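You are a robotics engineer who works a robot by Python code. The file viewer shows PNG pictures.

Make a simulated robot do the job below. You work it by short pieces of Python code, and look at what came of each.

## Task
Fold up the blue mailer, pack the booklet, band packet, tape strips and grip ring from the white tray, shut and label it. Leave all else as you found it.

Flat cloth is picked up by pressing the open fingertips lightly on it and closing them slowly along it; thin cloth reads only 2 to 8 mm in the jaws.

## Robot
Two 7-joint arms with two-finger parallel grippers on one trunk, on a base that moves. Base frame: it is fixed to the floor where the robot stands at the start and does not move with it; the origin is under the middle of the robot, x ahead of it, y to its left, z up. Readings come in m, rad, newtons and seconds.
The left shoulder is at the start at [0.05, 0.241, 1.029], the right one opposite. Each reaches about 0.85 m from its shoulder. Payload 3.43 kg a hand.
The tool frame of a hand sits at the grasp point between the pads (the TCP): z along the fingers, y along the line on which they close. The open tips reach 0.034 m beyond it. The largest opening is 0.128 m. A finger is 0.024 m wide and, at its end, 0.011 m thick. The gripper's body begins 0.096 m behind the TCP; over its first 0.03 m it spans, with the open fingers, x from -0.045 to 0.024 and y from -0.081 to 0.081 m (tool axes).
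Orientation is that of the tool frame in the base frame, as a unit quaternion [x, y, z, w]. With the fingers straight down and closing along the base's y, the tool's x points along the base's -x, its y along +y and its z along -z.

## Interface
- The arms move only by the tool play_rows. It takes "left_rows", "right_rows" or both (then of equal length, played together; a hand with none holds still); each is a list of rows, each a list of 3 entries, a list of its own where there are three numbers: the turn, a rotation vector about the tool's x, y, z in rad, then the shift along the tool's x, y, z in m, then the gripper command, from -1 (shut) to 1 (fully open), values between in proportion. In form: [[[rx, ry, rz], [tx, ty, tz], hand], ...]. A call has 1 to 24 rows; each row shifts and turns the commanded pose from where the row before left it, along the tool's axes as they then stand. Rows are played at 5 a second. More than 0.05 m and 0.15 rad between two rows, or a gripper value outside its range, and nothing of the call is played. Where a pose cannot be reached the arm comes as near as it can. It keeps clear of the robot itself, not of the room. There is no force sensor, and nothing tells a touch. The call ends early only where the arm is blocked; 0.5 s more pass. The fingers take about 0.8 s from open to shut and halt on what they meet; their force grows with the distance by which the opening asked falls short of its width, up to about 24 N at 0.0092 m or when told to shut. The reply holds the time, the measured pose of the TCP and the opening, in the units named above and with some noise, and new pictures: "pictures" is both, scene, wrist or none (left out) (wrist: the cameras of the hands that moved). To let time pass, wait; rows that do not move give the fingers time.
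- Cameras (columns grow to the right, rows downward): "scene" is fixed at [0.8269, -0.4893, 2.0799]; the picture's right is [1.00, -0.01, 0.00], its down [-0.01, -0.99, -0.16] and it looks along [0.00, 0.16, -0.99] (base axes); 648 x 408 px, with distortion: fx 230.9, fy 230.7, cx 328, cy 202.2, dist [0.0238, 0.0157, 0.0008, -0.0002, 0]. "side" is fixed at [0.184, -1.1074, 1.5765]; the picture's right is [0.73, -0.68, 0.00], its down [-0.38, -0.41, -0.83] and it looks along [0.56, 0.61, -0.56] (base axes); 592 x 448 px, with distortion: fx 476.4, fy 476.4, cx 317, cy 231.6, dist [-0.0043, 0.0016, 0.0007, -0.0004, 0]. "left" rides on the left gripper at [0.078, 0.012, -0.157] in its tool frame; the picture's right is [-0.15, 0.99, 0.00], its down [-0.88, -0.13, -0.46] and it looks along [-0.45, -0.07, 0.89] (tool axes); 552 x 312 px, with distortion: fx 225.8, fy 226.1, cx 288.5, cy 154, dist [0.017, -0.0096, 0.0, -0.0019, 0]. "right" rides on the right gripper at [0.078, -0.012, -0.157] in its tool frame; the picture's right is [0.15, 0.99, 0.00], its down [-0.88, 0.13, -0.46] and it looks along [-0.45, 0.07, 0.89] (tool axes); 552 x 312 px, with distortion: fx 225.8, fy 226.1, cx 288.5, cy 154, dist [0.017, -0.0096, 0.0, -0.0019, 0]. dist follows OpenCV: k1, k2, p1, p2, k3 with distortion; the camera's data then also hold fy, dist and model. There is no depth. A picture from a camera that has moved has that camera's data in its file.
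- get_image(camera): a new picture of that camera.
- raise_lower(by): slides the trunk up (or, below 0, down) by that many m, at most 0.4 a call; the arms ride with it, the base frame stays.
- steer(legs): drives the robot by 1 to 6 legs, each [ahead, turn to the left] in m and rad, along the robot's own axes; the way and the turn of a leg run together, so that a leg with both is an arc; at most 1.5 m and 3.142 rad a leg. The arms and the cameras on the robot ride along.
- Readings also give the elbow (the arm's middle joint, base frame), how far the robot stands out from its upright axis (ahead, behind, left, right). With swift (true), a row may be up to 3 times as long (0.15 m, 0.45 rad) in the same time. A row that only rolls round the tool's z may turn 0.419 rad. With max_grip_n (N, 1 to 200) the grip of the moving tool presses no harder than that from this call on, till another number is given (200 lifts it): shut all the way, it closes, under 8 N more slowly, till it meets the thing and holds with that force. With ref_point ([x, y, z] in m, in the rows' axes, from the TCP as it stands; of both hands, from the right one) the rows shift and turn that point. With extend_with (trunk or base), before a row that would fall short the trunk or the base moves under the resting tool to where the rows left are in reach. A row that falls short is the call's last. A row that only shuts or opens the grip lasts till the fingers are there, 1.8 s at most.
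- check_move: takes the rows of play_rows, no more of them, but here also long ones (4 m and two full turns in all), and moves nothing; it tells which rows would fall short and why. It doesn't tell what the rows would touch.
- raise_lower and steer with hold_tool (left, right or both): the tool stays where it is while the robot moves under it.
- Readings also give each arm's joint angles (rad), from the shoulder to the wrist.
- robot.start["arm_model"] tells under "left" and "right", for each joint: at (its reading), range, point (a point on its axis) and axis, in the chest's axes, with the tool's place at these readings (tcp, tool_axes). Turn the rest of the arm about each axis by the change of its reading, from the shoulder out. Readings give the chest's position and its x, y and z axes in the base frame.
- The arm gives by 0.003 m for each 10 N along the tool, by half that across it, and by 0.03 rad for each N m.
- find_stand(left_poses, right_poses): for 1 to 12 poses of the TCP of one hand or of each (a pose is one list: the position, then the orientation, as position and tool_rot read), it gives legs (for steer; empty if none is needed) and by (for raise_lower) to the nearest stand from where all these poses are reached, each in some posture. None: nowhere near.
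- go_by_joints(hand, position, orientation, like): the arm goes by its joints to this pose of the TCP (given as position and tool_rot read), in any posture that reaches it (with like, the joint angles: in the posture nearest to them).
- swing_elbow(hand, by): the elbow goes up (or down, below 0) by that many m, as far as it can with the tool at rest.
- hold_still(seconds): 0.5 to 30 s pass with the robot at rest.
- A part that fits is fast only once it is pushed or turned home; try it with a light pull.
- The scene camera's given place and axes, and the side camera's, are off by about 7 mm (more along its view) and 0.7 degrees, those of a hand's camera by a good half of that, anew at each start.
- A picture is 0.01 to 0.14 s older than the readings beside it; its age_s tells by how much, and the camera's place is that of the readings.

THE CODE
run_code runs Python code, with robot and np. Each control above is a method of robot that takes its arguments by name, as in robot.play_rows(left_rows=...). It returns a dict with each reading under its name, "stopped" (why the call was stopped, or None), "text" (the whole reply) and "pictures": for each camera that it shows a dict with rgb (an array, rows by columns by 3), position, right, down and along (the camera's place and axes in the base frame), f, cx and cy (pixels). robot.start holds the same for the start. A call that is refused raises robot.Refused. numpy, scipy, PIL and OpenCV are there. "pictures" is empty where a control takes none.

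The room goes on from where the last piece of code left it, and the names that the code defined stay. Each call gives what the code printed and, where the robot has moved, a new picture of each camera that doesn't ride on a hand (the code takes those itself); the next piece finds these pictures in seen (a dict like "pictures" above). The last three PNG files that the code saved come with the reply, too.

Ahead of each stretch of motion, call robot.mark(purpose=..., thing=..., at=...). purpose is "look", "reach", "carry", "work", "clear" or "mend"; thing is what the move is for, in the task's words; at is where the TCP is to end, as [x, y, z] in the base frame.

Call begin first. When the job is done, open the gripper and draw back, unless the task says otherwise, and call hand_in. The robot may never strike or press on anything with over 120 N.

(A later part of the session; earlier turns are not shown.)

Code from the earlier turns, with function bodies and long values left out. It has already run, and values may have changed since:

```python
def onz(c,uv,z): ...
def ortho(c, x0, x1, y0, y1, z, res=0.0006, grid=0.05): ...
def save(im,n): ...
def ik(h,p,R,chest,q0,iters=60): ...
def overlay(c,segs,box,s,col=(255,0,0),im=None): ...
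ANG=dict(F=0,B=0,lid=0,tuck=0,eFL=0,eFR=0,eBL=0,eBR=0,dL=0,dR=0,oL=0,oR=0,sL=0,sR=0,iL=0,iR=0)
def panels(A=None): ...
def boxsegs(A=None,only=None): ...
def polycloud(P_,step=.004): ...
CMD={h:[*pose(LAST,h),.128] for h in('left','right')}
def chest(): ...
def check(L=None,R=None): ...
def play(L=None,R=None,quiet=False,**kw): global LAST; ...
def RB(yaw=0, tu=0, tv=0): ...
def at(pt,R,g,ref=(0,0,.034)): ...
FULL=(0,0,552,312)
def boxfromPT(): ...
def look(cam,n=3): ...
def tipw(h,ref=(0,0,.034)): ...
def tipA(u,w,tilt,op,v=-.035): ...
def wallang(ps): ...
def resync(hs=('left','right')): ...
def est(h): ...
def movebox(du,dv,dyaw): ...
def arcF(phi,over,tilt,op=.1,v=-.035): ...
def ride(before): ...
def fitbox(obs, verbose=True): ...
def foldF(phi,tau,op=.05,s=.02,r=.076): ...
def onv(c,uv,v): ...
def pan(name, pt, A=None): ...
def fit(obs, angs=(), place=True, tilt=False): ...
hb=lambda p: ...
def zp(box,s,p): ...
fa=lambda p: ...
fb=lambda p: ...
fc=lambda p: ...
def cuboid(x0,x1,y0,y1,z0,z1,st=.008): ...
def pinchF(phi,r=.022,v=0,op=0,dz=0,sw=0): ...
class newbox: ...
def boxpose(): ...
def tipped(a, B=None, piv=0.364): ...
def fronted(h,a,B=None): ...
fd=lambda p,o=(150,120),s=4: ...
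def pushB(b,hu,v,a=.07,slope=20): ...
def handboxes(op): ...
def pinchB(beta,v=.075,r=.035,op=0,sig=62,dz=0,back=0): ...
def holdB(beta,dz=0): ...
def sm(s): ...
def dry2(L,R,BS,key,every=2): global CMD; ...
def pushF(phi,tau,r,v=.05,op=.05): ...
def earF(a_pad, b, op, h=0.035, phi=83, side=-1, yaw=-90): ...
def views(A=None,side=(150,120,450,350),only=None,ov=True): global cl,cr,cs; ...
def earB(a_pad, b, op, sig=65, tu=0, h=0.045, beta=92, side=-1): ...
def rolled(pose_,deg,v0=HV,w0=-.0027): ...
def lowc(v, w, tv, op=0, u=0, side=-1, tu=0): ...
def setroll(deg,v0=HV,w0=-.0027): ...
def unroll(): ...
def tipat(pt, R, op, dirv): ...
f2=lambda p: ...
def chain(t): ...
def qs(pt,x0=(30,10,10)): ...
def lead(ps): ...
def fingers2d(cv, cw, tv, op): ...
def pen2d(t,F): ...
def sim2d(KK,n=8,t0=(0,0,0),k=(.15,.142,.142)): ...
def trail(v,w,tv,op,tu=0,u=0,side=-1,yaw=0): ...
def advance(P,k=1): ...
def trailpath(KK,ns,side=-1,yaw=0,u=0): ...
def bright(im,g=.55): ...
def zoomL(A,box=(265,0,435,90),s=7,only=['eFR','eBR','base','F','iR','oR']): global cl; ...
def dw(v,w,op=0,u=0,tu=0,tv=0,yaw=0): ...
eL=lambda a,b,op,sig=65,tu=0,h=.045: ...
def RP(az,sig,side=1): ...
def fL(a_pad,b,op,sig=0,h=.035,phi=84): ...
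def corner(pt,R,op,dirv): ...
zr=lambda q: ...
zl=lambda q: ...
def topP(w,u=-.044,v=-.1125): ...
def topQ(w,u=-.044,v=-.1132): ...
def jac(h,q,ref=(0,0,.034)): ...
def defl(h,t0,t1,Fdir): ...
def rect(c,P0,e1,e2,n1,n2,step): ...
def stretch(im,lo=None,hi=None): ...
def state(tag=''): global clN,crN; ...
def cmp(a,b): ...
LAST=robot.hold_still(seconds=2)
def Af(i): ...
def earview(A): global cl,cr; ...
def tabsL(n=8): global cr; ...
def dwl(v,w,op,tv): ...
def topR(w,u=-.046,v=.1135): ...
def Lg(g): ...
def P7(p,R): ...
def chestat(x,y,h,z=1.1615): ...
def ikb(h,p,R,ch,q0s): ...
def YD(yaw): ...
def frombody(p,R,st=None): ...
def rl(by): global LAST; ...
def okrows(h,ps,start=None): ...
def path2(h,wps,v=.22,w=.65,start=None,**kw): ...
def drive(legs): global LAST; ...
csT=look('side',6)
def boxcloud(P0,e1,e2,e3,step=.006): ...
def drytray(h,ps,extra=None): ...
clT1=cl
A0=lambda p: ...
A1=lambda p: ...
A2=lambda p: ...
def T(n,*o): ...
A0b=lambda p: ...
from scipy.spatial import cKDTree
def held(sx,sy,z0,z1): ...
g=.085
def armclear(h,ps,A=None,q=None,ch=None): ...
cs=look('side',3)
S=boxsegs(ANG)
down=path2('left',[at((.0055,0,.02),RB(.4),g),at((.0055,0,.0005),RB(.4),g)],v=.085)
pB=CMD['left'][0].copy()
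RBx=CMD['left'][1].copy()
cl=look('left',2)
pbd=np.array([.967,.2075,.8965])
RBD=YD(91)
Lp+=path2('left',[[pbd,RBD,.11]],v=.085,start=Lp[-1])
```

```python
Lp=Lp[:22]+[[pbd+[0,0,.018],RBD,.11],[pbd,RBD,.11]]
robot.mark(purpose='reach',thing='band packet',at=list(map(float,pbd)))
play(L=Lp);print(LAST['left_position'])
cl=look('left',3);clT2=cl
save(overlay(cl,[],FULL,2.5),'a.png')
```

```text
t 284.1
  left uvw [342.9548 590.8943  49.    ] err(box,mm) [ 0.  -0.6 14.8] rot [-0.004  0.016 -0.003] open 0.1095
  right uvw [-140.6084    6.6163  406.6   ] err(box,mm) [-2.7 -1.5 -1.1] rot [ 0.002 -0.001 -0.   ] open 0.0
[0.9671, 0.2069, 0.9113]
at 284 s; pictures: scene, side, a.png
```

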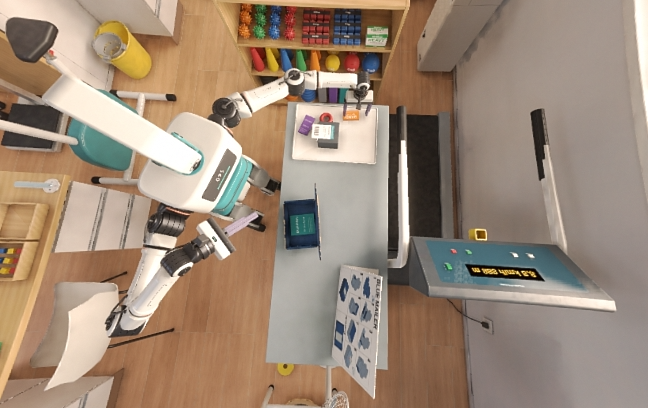

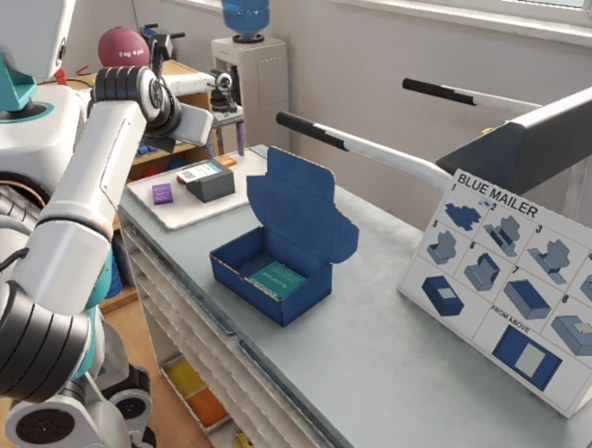

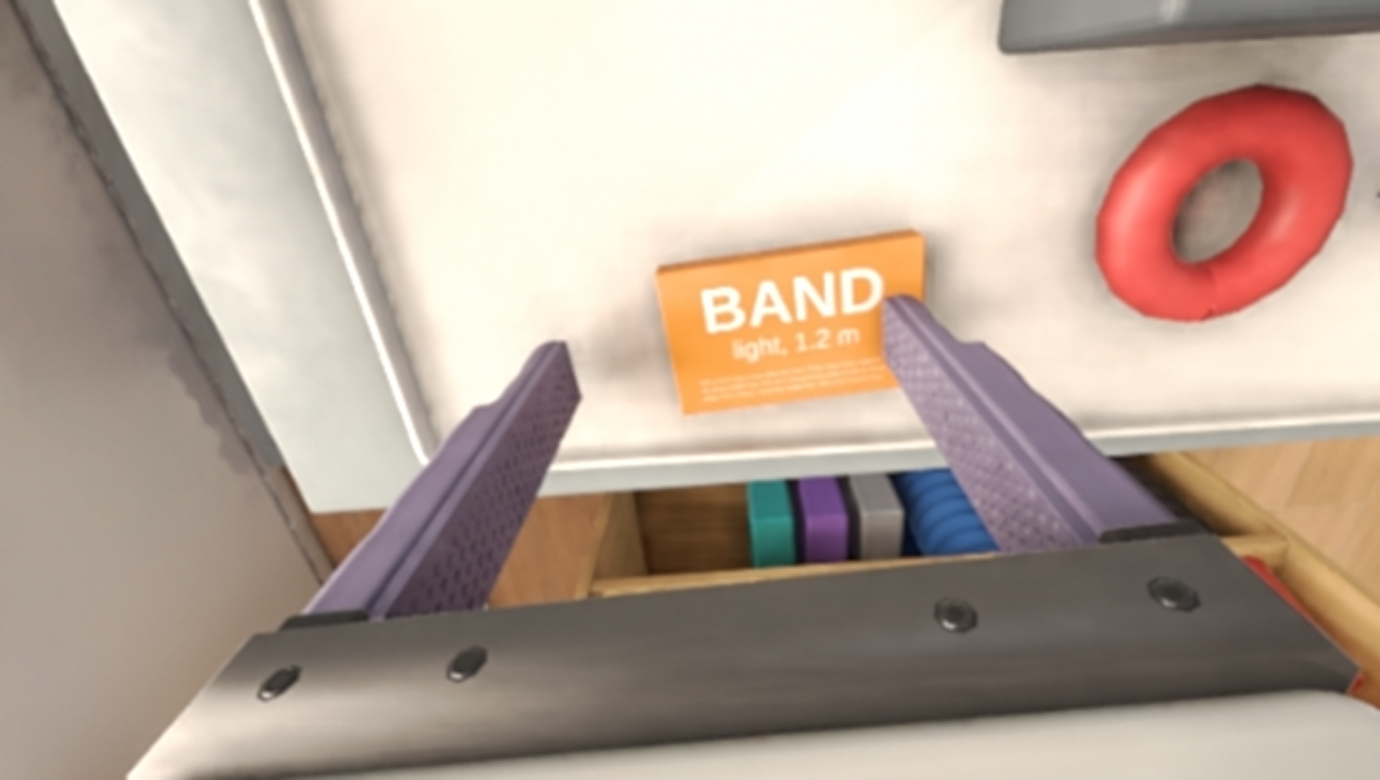

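```python
A3=lambda p:(clT2,zp((0,0),2.5,p))
for p in[(657,273),(923,236),(684,414)]: print(np.round(onz(*A3(p),.875),4))
cs=look('side',6);csn2=look('scene',6)
save(np.hstack([ortho(clT2,.74,1.12,.08,.28,.875,res=.0004,grid=.02),ortho(clT1,.74,1.12,.08,.28,.875,res=.0004,grid=.02)]),'a.png')
save(np.vstack([overlay(csT,[],(140,135,280,205),8),overlay(cs,[],(140,135,280,205),8)]),'b.png')
print(LAST['text'][:600])
```

```text
[0.9861 0.1771 0.875 ]
[0.8973 0.1763 0.875 ]
[0.9857 0.232  0.875 ]
time: 284.1
left_position: [0.9671, 0.2069, 0.9113]
left_tool_rot: [0.712, -0.702, -0.004, 0.007]
left_opening: 0.1095
left_joint angles: [1.323, 1.011, -1.36, 0.576, -1.642, 1.482, -1.597]
left_elbow: [0.6752, 0.1773, 1.1792]
right_position: [0.5363, -0.4173, 1.2689]
right_tool_rot: [0.855, 0.219, 0.414, -0.224]
right_opening: 0.0
right_joint angles: [2.131, 1.29, -1.384, 2.34, -0.963, 0.974, 0.298]
right_elbow: [0.1892, -0.7324, 1.2785]
left joints allow a turn about the tool's z of: [1.396, -4.538]
trunk travel left (down, up): [-0.39, 0.011]
robot x, y, heading: [0.2775, -0.1892, -0.399]
s
at 284 s; pictures: a.png, b.png
```

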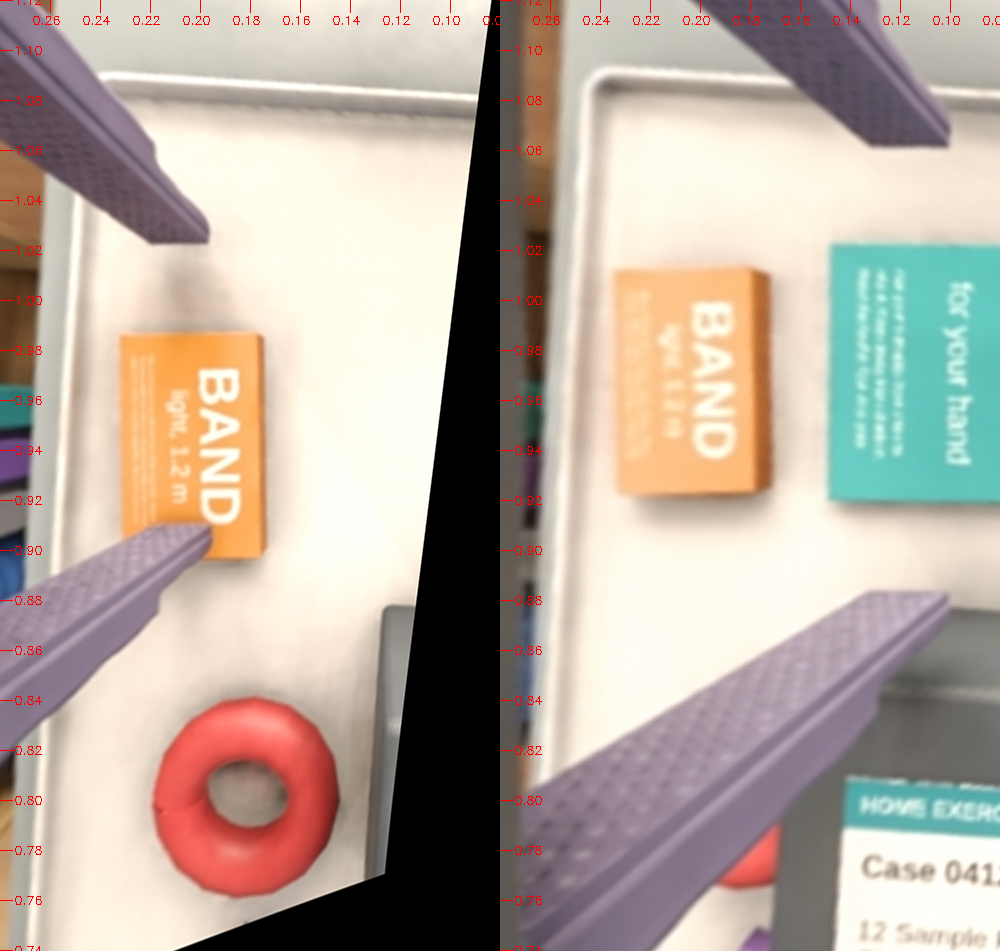

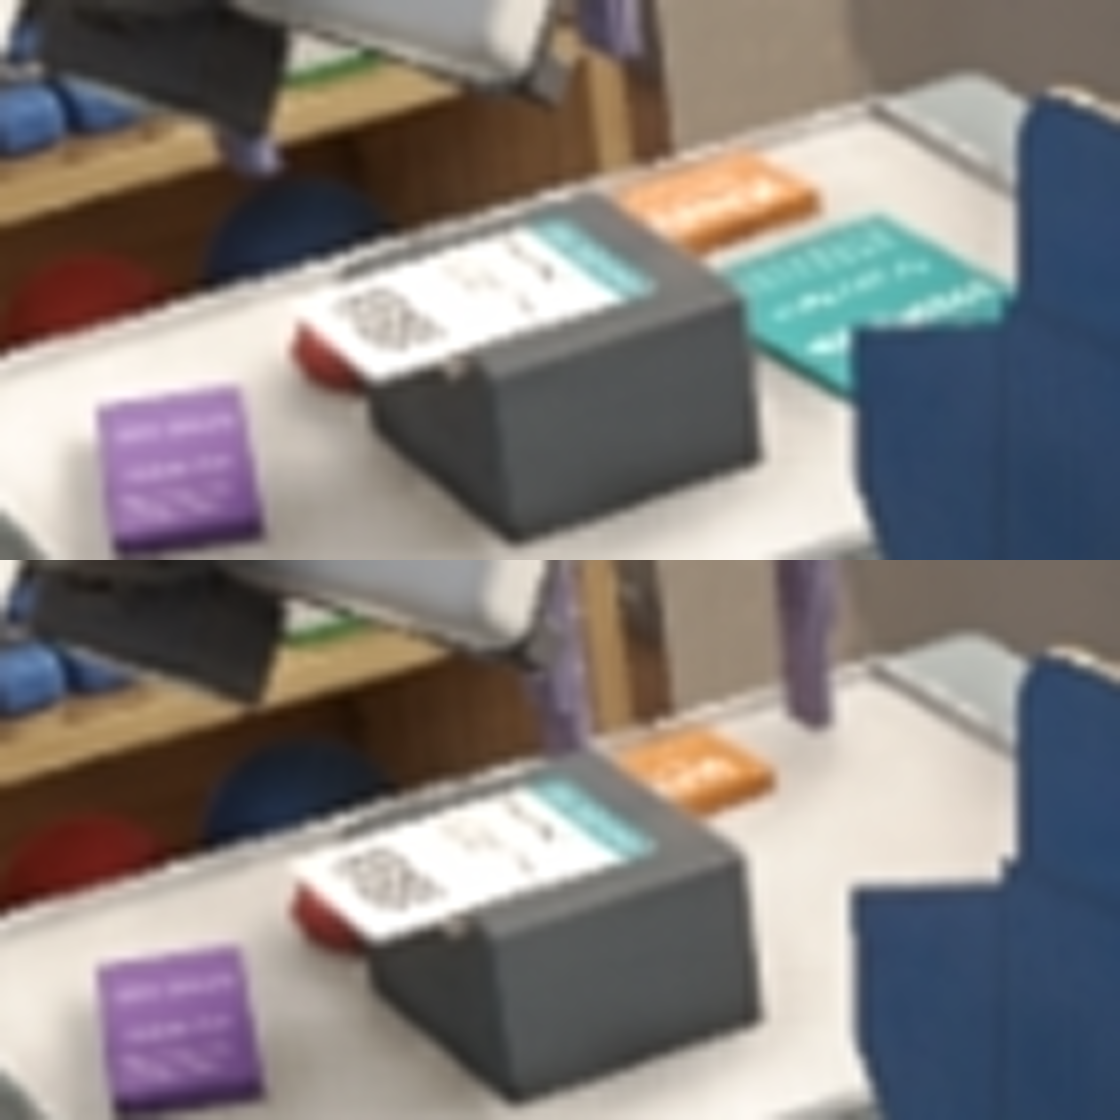

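```python
pbd=np.array([.9417,.2048,.8962]);RBD=YD(90.4)
robot.mark(purpose='mend',thing='band packet',at=list(map(float,pbd)))
p0=CMD['left'][0]
Lp=[[np.array([.967,.2075,z]),RBD,.11] for z in(.908,.920)]+[[np.array([x,.2055,z]),RBD,.11] for x,z in((.961,.926),(.950,.927),(.943,.926))]+[[pbd+[0,0,z],RBD,.11] for z in(.027,.020,.011,.004,0)]
play(L=Lp);print(LAST['left_position'])
cl=look('left',2)
save(overlay(cl,[],FULL,2.5),'a.png')
```

```text
t 286.3
  left uvw [317.7673 590.9899  47.5   ] err(box,mm) [ 0.3 -0.  13.6] rot [-0.     0.023 -0.007] open 0.1102
  right uvw [-141.124     6.4606  406.9   ] err(box,mm) [-3.2 -1.6 -0.8] rot [ 0.002 -0.001 -0.   ] open 0.0
[0.942, 0.2048, 0.9098]
at 286 s; pictures: scene, side, a.png
```

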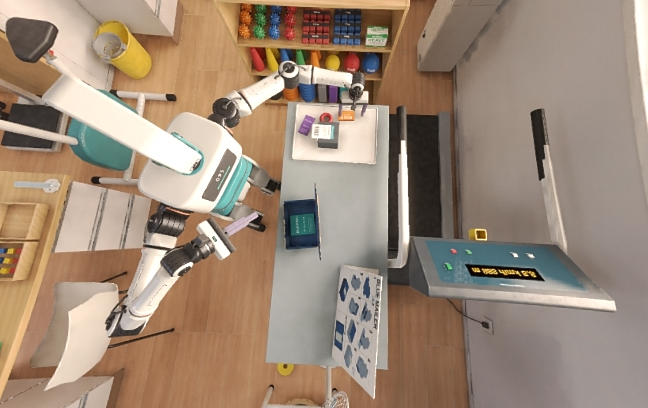

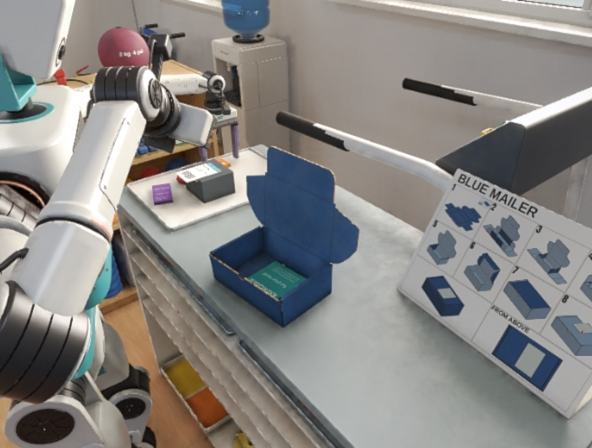

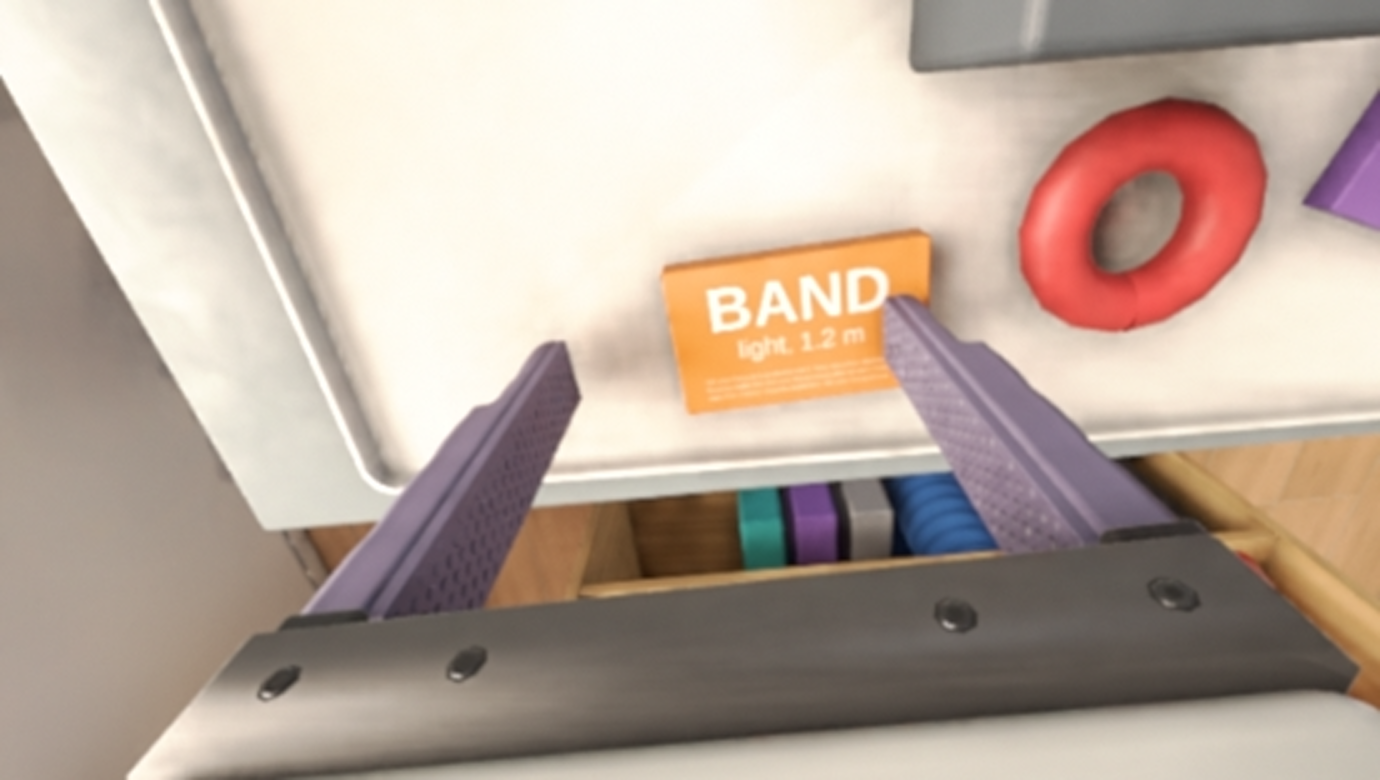

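```python
clT3=cl
for p in[(664,273),(930,236),(689,414)]: print(np.round(onz(clT3,zp((0,0),2.5,p),.875),4))
Lp=[[pbd+[0,0,z],RBD,.11] for z in(.012,.026,.036,.04)]
play(L=Lp);print(LAST['left_position'],LAST['chest position'])
cl=look('left',2);cs=look('side',3)
save(overlay(cl,[],FULL,2.5),'a.png');save(overlay(cs,[],(140,115,280,205),8),'b.png')
```

```text
[0.9589 0.1747 0.875 ]
[0.8704 0.1752 0.875 ]
[0.9597 0.2295 0.875 ]
t 287.5
  left uvw [319.0275 590.4781  75.9   ] err(box,mm) [ 1.6 -0.5  2. ] rot [ 0.003  0.    -0.006] open 0.111
  right uvw [-139.296     6.7022  407.1   ] err(box,mm) [-1.3 -1.4 -0.6] rot [-0.001  0.004 -0.   ] open 0.0
[0.9433, 0.2044, 0.9382] [0.2736, -0.1896, 1.2187]
at 287 s; pictures: scene, side, a.png, b.png
```

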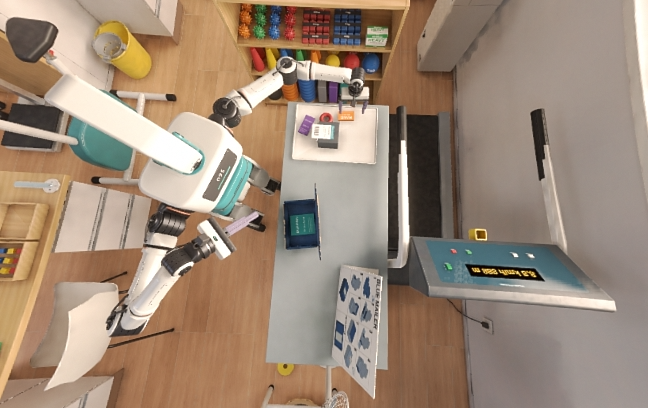

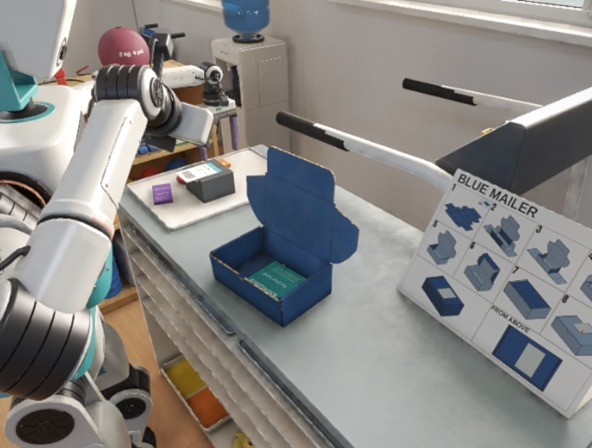

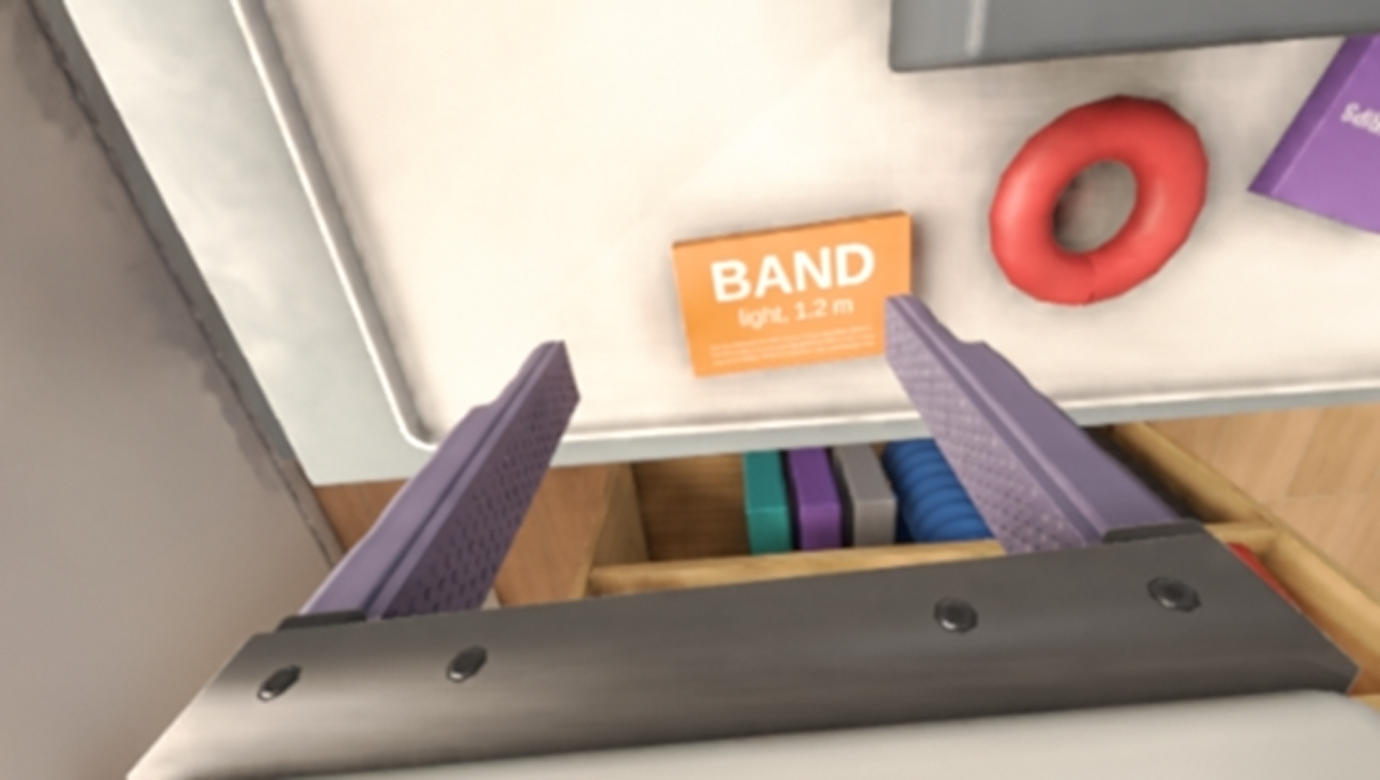

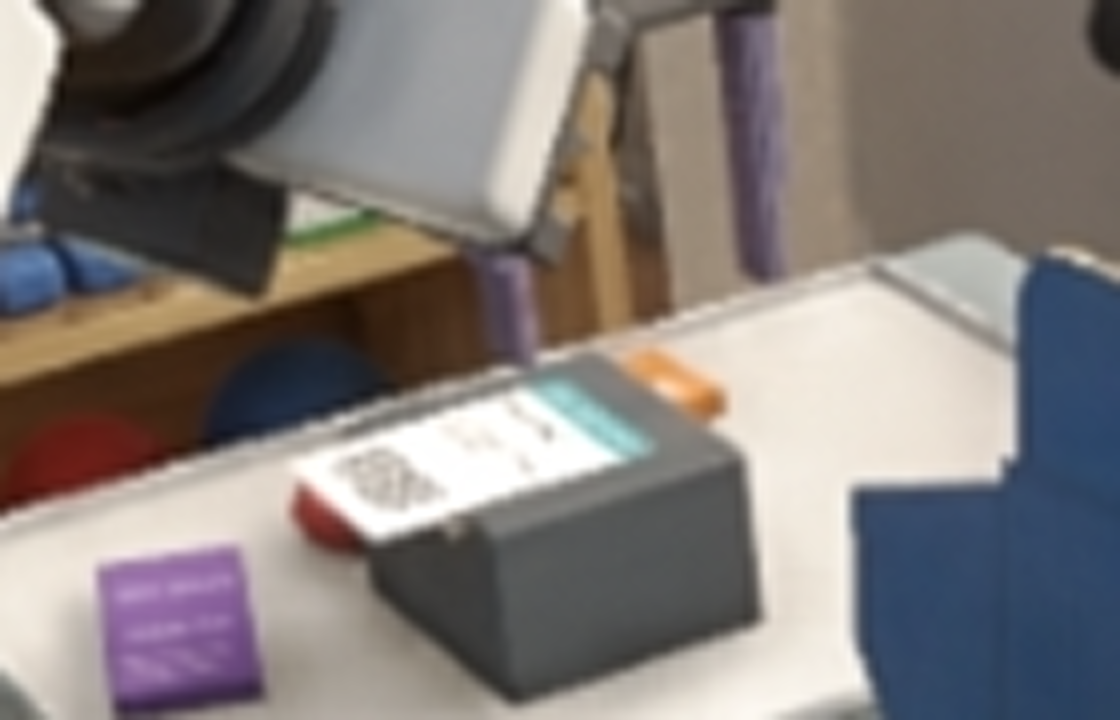

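```python
clT4=cl
C=[onz(clT4,zp((0,0),2.5,p),.875) for p in[(672,246),(910,214),(697,377)]];print(np.round(C,4))
ctr=(C[1]+C[2])/2;print(ctr)
pbd=np.array([ctr[0]-.001,ctr[1]+.0005,.8962]);RBD=YD(90)
Lp=[[np.array([x,pbd[1],z]),RBD,.114] for x,z in((.935,.936),(.923,.935),(pbd[0],.932),(pbd[0],.924),(pbd[0],.918))]
play(L=Lp);print(LAST['left_position'])
cl=look('left',2)
save(overlay(cl,[],FULL,2.5),'a.png')
```

```text
[[0.9589 0.172  0.875 ]
 [0.8698 0.1727 0.875 ]
 [0.9584 0.2278 0.875 ]]
[0.9141 0.2002 0.875 ]
t 288.8
  left uvw [289.6423 589.636   58.2   ] err(box,mm) [1.  0.2 2.5] rot [ 0.     0.003 -0.008] open 0.1136
  right uvw [-139.296     6.7022  407.    ] err(box,mm) [-1.3 -1.4 -0.7] rot [-0.001  0.004 -0.   ] open 0.0
[0.9141, 0.201, 0.9205]
at 289 s; pictures: scene, side, a.png
```

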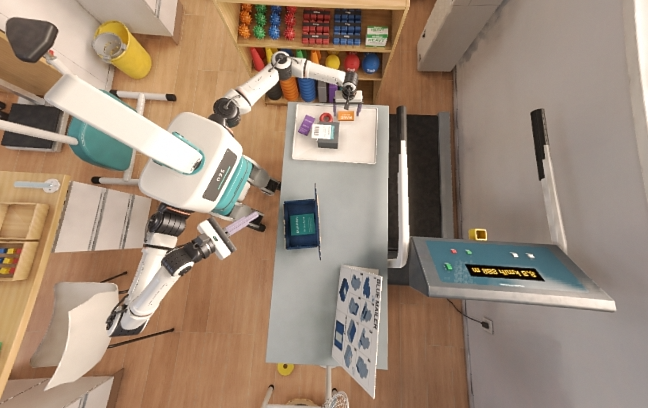

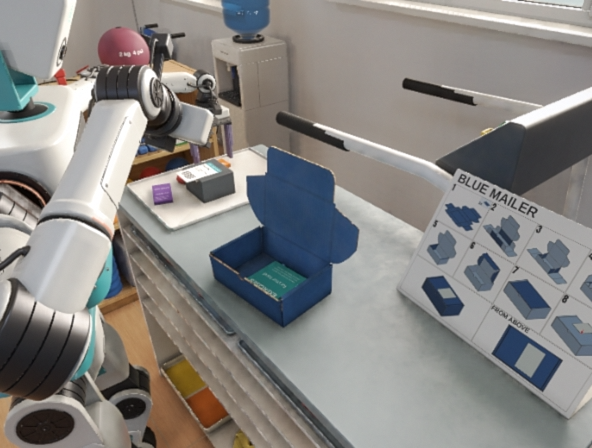

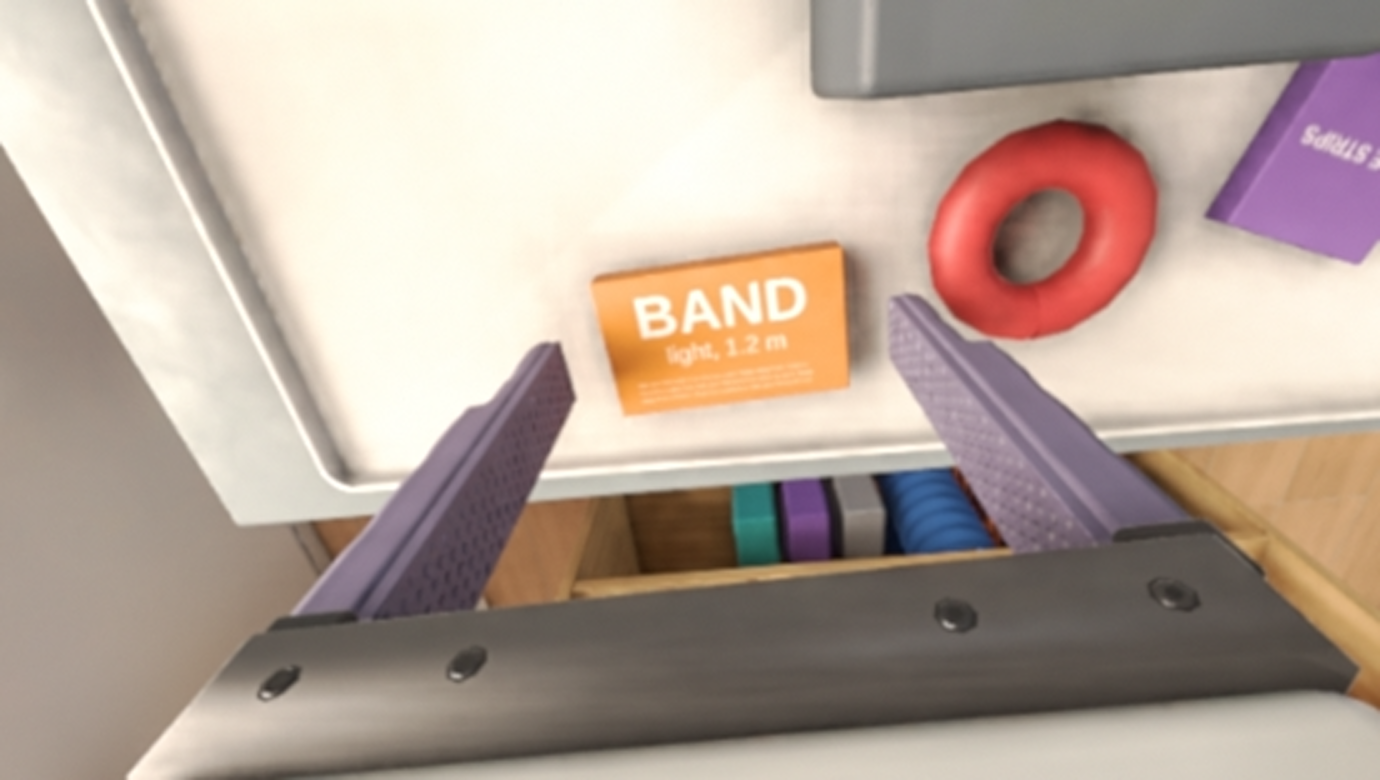

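```python
robot.mark(purpose='reach',thing='band packet',at=list(map(float,pbd)))
Lp=[[pbd+[0,0,z],RBD,.109] for z in(.016,.010,.004,0)]
play(L=Lp);print(LAST['left_position'])
assert LAST['left_position'][2]<.901
play(L=[[pbd,RBD,.07]],max_grip_n=12)
cl=look('left',2)
save(overlay(cl,[],FULL,2.5),'a.png')
g=.07
uB,vB,wB=.039,-.012,.0075
Lp=path2('left',[[pbd+[0,0,.035],RBD,g],[np.array([.905,.185,.995]),YD(88),g],[np.array([.76,-.03,1.008]),YD(48),g],at((-.015,.20,.11),RB(10),g),at((.005,.06,.105),RB(1),g),at((.027,vB,.085),RB(0),g),at((.031,vB,.05),RB(0),g)],v=.2)
drytray('left',Lp,held(.055,.089,.021,.033));print(armclear('left',Lp))
```

```text
t 290.3
  left uvw [289.3609 589.8614  36.6   ] err(box,mm) [0.7 0.4 2.7] rot [-0.001  0.001 -0.008] open 0.1089
  right uvw [-139.413     6.5117  406.9   ] err(box,mm) [-1.5 -1.6 -0.8] rot [-0.001  0.004 -0.   ] open 0.0
[0.9138, 0.2012, 0.8989]
t 291.9
  left uvw [288.8279 589.5065  36.8   ] err(box,mm) [0.2 0.1 2.9] rot [ 0.     0.    -0.004] open 0.0894
  right uvw [-139.5126    6.5204  406.9   ] err(box,mm) [-1.6 -1.6 -0.8] rot [-0.001  0.004 -0.   ] open 0.0
 0 [0.913 0.201 0.925] g0.070 ik 0/0.00 mg0.54(j6) disp 66 box 360 hh 606 held: box 434 disp 50
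 1 [0.912 0.198 0.957] g0.070 ik 0/0.00 mg0.47(j6) disp 64 box 360 hh 596 held: box 425 disp 48
 2 [0.907 0.19  0.989] g0.070 ik 0/0.00 mg0.39(j6) disp 58 box 356 hh 580 held: box 413 disp 44
 3 [0.901 0.178 0.997] g0.070 ik 0/0.00 mg0.38(j6) disp 52 box 346 hh 565 held: box 402 disp 39
 4 [0.89 0.16 1.  ] g0.070 ik 0/0.00 mg0.37(j6) disp 41 box 327 hh 542 held: box 385 disp 31
 5 [0.873 0.135 1.003] g0.070 ik 0/0.00 mg0.37(j6) disp 31 box 303 hh 511 held: box 360 disp 31
 6 [0.852 0.104 1.005] g0.070 ik 0/0.00 mg0.36(j6) disp 32 box 270 hh 474 held: box 324 disp 33
 7 [0.827 0.069 1.006] g0.070 ik 0/0.00 mg0.36(j6) disp 33 box 230 hh 434 held: box 278 disp 34
 8 [0.801 0.031 1.007] g0.070 ik 0/0.00 mg0.36(j6) disp 34 box 193 hh 389 held: box 229 disp 35
 9 [ 0.775 -0.007  1.008] g0.070 ik 0/0.00 mg0.36(j6) disp 35 box 165 hh 342 held: box 182 disp 36
10 [ 0.752 -0.042  1.008] g0.070 ik 0/0.00 mg0.38(j6) disp 47 box 135 hh 300 held: box 141 disp 39
11 [ 0.725 -0.076  1.008] g0.070 ik 0/0.00 mg0.36(j4) disp 78 box 96 hh 259 held: box 106 disp 65
12 [ 0.696 -0.11   1.008] g0.070 ik 0/0.00 mg0.30(j4) disp 115 box 76 hh 222 held: box 87 disp 101
13 [ 0.67  -0.144  1.007] g0.070 ik 0/0.00 mg0.27(j4) disp 151 box 64 hh 190 held: box 71 disp 138
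14 [ 0.652 -0.178  1.007] g0.070 ik 0/0.00 mg0.29(j4) disp 185 box 68 hh 162 held: box 61 disp 172
15 [ 0.645 -0.212  1.006] g0.070 ik 0/0.00 mg0.35(j4) disp 213 box 50 hh 136 held: box 49 disp 203
16 [ 0.648 -0.247  1.006] g0.070 ik 0/0.00 mg0.46(j4) disp 241 box 33 hh 108 held: box 33 disp 232
17 [ 0.655 -0.282  1.005] g0.070 ik 0/0.00 mg0.58(j6) disp 268 box 34 hh 85 held: box 32 disp 261
18 [ 0.665 -0.316  1.003] g0.070 ik 0/0.00 mg0.58(j6) disp 296 box 33 hh 69 held: box 31 disp 291
19 [ 0.675 -0.347  1.002] g0.070 ik 0/0.00 mg0.58(j6) disp 323 box 28 hh 61 held: box 29 disp 319
20 [ 0.686 -0.38   0.998] g0.070 ik 0/0.00 mg0.55(j2) disp 353 box 36 hh 65 held: box 43 disp 350
21 [ 0.699 -0.412  0.99 ] g0.070 ik 0/0.00 mg0.45(j2) disp 377 box 26 hh 76 held: box 33 disp 379
22 [ 0.706 -0.421  0.977] g0.070 ik 0/0.00 mg0.41(j2) disp 381 box 18 hh 90 held: box 26 disp 388
23 [ 0.709 -0.421  0.946] g0.070 ik 0/0.00 mg0.41(j2) disp 371 box 13 hh 102 held: box 20 disp 388
[421, 427, 430, 423, 408, 383, 352, 317, 282, 250, 224, 203, 186, 168, 154, 138, 121, 103, 90, 82, 74, 62, 49, 30]
at 292 s; pictures: scene, side, a.png
```

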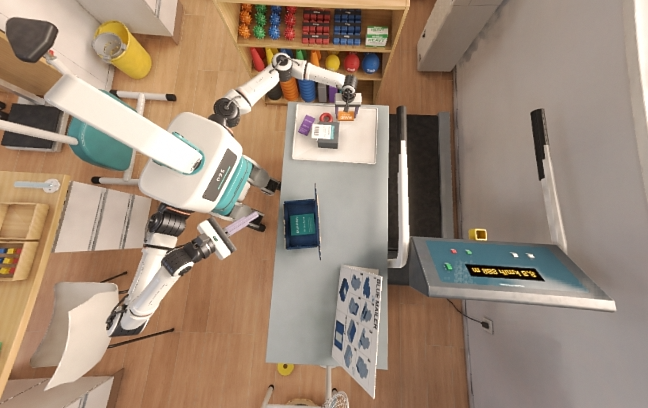

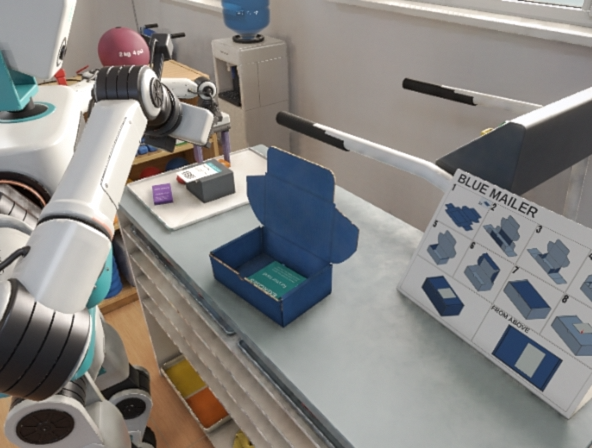

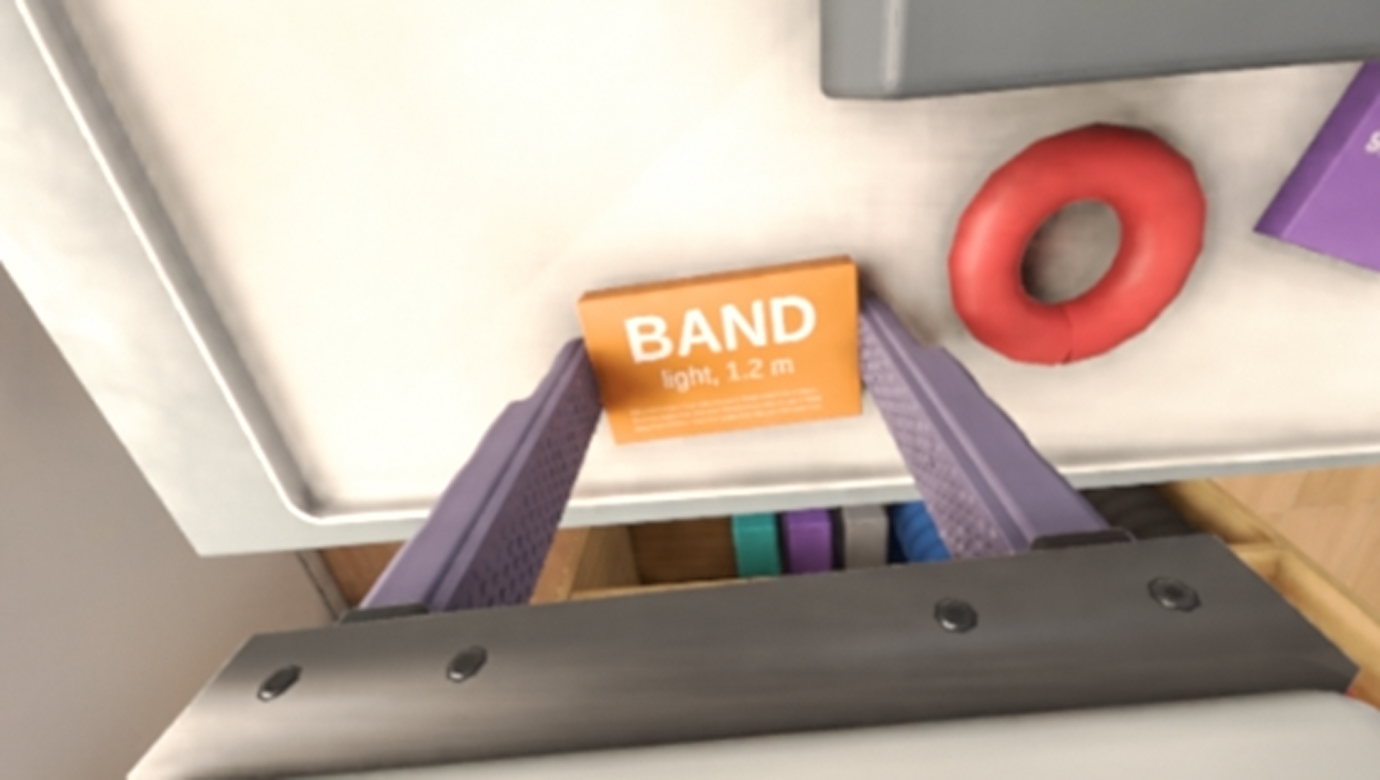

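```python
Rt4=RB(0,4)
Lp=path2('left',[[pbd+[0,0,.035],RBD,g],[np.array([.905,.185,1.0]),YD(88),g],[np.array([.76,-.03,1.012]),YD(48),g],at((-.015,.20,.115),RB(10,1),g),at((.008,.06,.108),RB(1,3),g),at((.026,.003,.09),Rt4,g)],v=.2)
down=path2('left',[at((.035,.001,.045),Rt4,g),at((.037,.001,.0095),Rt4,g)],v=.075,start=Lp[-1])
drytray('left',(Lp+down)[-12:],held(.055,.089,.021,.033));print(len(Lp),armclear('left',Lp+down))
robot.mark(purpose='carry',thing='band packet',at=list(map(float,down[-1][0])))
play(L=Lp)
cl=look('left',2);save(overlay(cl,boxsegs(ANG),FULL,2.5),'a.png')
```

```text
0 [ 0.661 -0.299  1.008] g0.070 ik 0/0.00 mg0.41(j6) disp 282 box 46 hh 70 held: box 35 disp 276
 1 [ 0.67  -0.329  1.006] g0.070 ik 0/0.00 mg0.52(j6) disp 307 box 32 hh 59 held: box 33 disp 302
 2 [ 0.68  -0.356  1.004] g0.070 ik 0/0.00 mg0.56(j6) disp 331 box 31 hh 58 held: box 32 disp 328
 3 [ 0.689 -0.382  0.996] g0.070 ik 0/0.00 mg0.53(j2) disp 354 box 39 hh 62 held: box 38 disp 351
 4 [ 0.7   -0.407  0.986] g0.070 ik 0/0.00 mg0.46(j2) disp 373 box 31 hh 68 held: box 29 disp 374
 5 [ 0.703 -0.407  0.977] g0.070 ik 0/0.00 mg0.45(j2) disp 370 box 27 hh 71 held: box 25 disp 374
 6 [ 0.705 -0.407  0.966] g0.070 ik 0/0.00 mg0.45(j2) disp 366 box 24 hh 76 held: box 22 disp 374
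 7 [ 0.708 -0.408  0.953] g0.070 ik 0/0.00 mg0.45(j2) disp 362 box 20 hh 83 held: box 18 disp 374
 8 [ 0.71  -0.408  0.94 ] g0.070 ik 0/0.00 mg0.45(j2) disp 358 box 17 hh 91 held: box 15 disp 374
 9 [ 0.711 -0.408  0.927] g0.070 ik 0/0.00 mg0.45(j2) disp 354 box 15 hh 99 held: box 13 disp 374
10 [ 0.711 -0.408  0.916] g0.070 ik 0/0.00 mg0.45(j2) disp 352 box 14 hh 106 held: box 12 disp 374
11 [ 0.711 -0.408  0.906] g0.070 ik 0/0.00 mg0.44(j2) disp 350 box 9 hh 112 held: box 9 disp 374
23 [421, 427, 431, 427, 414, 391, 360, 326, 291, 258, 231, 209, 192, 175, 161, 149, 134, 118, 105, 96, 89, 80, 70, 62, 54, 46, 38, 33, 30, 28]
t 297.2
  left uvw [ 20.7252   4.5473 124.3   ] err(box,mm) [-2.9  1.5  0.4] rot [ 0.003  0.004 -0.007] open 0.0894
  right uvw [-139.2872    6.8018  407.    ] err(box,mm) [-1.3 -1.3 -0.7] rot [-0.001  0.004 -0.   ] open 0.0
at 297 s; pictures: scene, side, a.png
```

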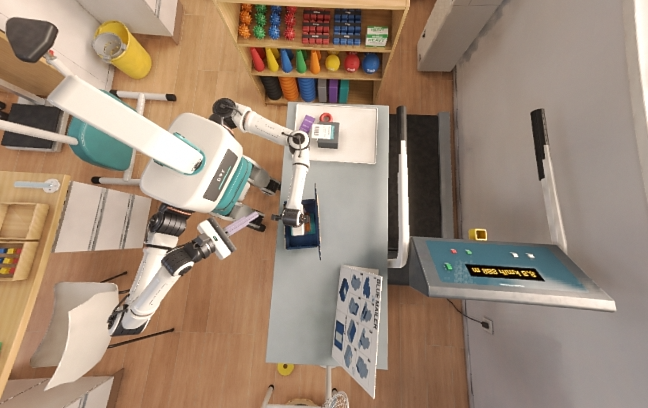

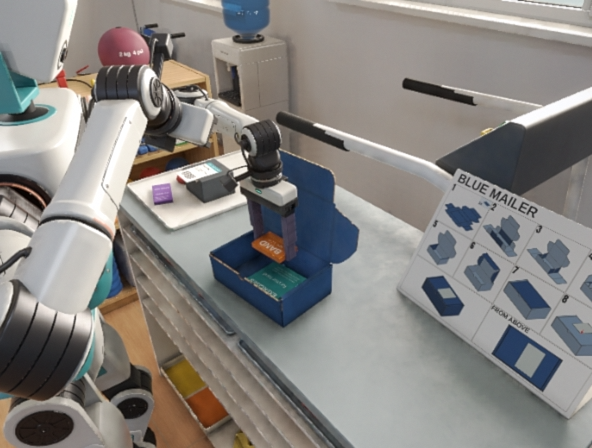

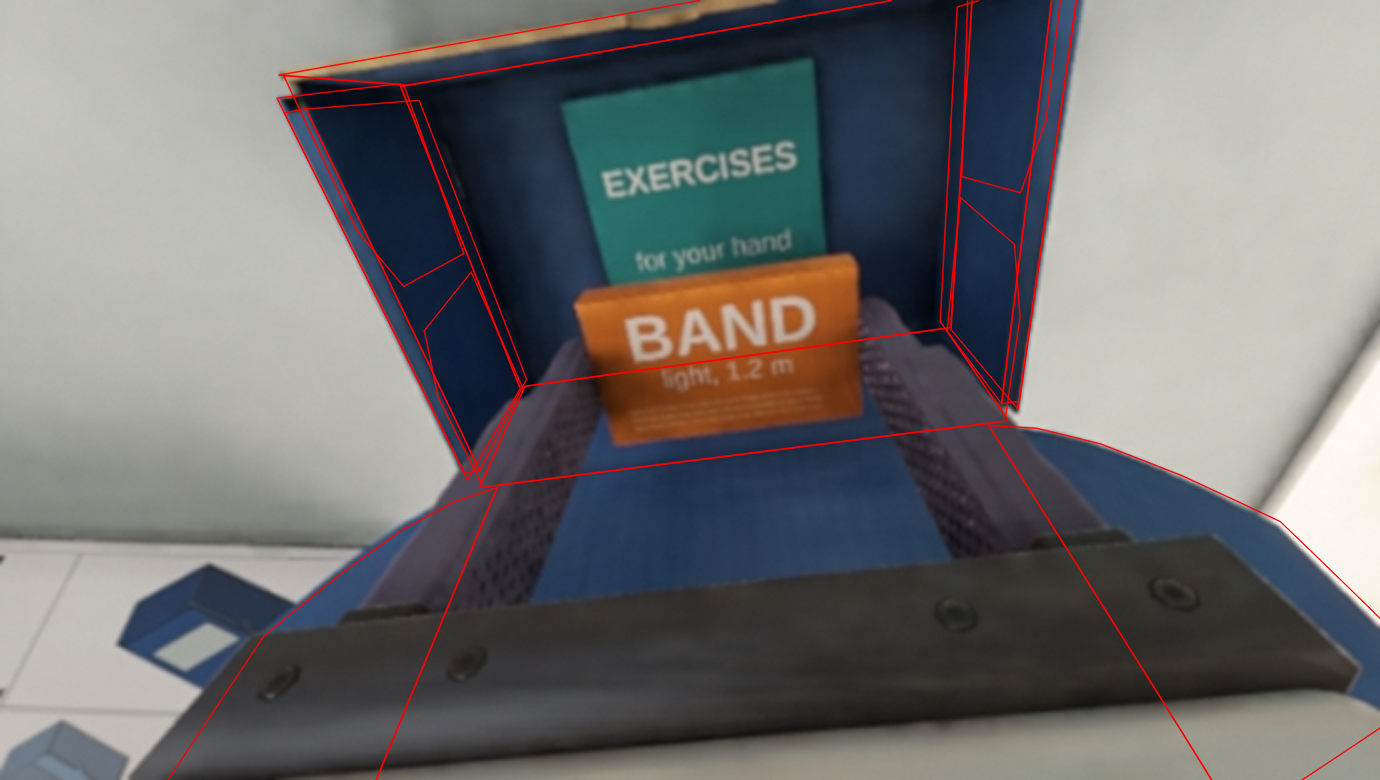

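```python
play(L=down)
pB,RBx,_=CMD['left']
robot.mark(purpose='clear',thing='band packet',at=list(map(float,pB+[0,0,.1])))
play(L=[[pB,RBx,.105]])
cl=look('left',2);save(overlay(cl,[],FULL,2.5),'a.png')
ptp=np.array([.6936,.1458,.8975]);RTP=YD(-23.7)
Lp=path2('left',[at((.030,.002,.06),Rt4,.11),at((.012,.035,.104),RB(0,3),.115),at((-.005,.20,.112),RB(-6),.12),[np.array([.668,.0,1.008]),YD(-14),.128],[ptp+[-.003,-.012,.095],YD(-22),.128],[ptp+[0,0,.05],RTP,.128]],v=.2)
down=path2('left',[[ptp,RTP,.128]],v=.06,start=Lp[-1])
drytray('left',Lp+down);print(armclear('left',Lp));print(check(L=Lp+down))
```

```text
t 298.9
  left uvw [30.7045  3.8749 44.7   ] err(box,mm) [-3.9  2.9  1.3] rot [ 0.001  0.004 -0.009] open 0.0894
  right uvw [-139.3869    6.8106  407.1   ] err(box,mm) [-1.4 -1.3 -0.6] rot [-0.001  0.004 -0.   ] open 0.0
t 299.7
  left uvw [31.4666  3.4067 44.4   ] err(box,mm) [-3.2  2.4  1. ] rot [ 0.001  0.006 -0.007] open 0.105
  right uvw [-139.296     6.7022  406.9   ] err(box,mm) [-1.3 -1.4 -0.8] rot [-0.001  0.004 -0.   ] open 0.0
 0 [ 0.709 -0.408  0.935] g0.108 ik 0/0.00 mg0.46(j2) disp 351 box 18 hh 93 
 1 [ 0.703 -0.407  0.961] g0.110 ik 0/0.00 mg0.46(j2) disp 352 box 25 hh 76 
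 2 [ 0.692 -0.393  0.988] g0.113 ik 0/0.00 mg0.51(j2) disp 342 box 30 hh 64 
 3 [ 0.682 -0.371  1.001] g0.115 ik 0/0.00 mg0.56(j6) disp 323 box 27 hh 59 
 4 [ 0.674 -0.344  1.004] g0.116 ik 0/0.00 mg0.57(j6) disp 298 box 31 hh 56 
 5 [ 0.666 -0.31   1.006] g0.117 ik 0/0.00 mg0.58(j6) disp 268 box 54 hh 68 
 6 [ 0.659 -0.271  1.008] g0.118 ik 0/0.00 mg0.55(j4) disp 234 box 44 hh 92 
 7 [ 0.655 -0.231  1.008] g0.119 ik 0/0.00 mg0.43(j4) disp 198 box 35 hh 127 
 8 [ 0.655 -0.192  1.008] g0.121 ik 0/0.00 mg0.33(j4) disp 164 box 47 hh 165 
 9 [ 0.656 -0.152  1.008] g0.122 ik 0/0.00 mg0.24(j4) disp 131 box 78 hh 204 
10 [ 0.658 -0.113  1.008] g0.124 ik 0/0.00 mg0.17(j4) disp 99 box 97 hh 238 
11 [ 0.661 -0.074  1.008] g0.125 ik 0/0.00 mg0.13(j4) disp 68 box 118 hh 272 
12 [ 0.665 -0.036  1.008] g0.127 ik 0/0.00 mg0.10(j4) disp 50 box 145 hh 307 
13 [0.668 0.    1.008] g0.128 ik 0/0.00 mg0.10(j4) disp 47 box 174 hh 340 
14 [0.673 0.038 1.007] g0.128 ik 0/0.00 mg0.12(j4) disp 43 box 206 hh 376 
15 [0.679 0.076 1.004] g0.128 ik 0/0.00 mg0.17(j4) disp 43 box 239 hh 413 
16 [0.685 0.108 1.   ] g0.128 ik 0/0.00 mg0.22(j4) disp 58 box 267 hh 445 
17 [0.69  0.13  0.995] g0.128 ik 0/0.00 mg0.23(j7) disp 55 box 287 hh 466 
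18 [0.692 0.14  0.98 ] g0.128 ik 0/0.00 mg0.16(j7) disp 50 box 295 hh 481 
19 [0.694 0.146 0.948] g0.128 ik 0/0.00 mg0.14(j7) disp 50 box 300 hh 497 
20 [0.694 0.146 0.939] g0.128 ik 0/0.00 mg0.15(j7) disp 50 box 300 hh 500 
21 [0.694 0.146 0.928] g0.128 ik 0/0.00 mg0.16(j7) disp 50 box 300 hh 504 
22 [0.694 0.146 0.917] g0.128 ik 0/0.00 mg0.17(j7) disp 50 box 300 hh 508 
23 [0.694 0.146 0.906] g0.128 ik 0/0.00 mg0.18(j7) disp 50 box 299 hh 509 
24 [0.694 0.146 0.898] g0.128 ik 0/0.00 mg0.19(j7) disp 50 box 299 hh 511 
[34, 50, 71, 84, 90, 97, 107, 125, 144, 169, 198, 219, 242, 267, 294, 322, 346, 362, 365, 358]
every row is in reach
at 300 s; pictures: scene, side, a.png
```

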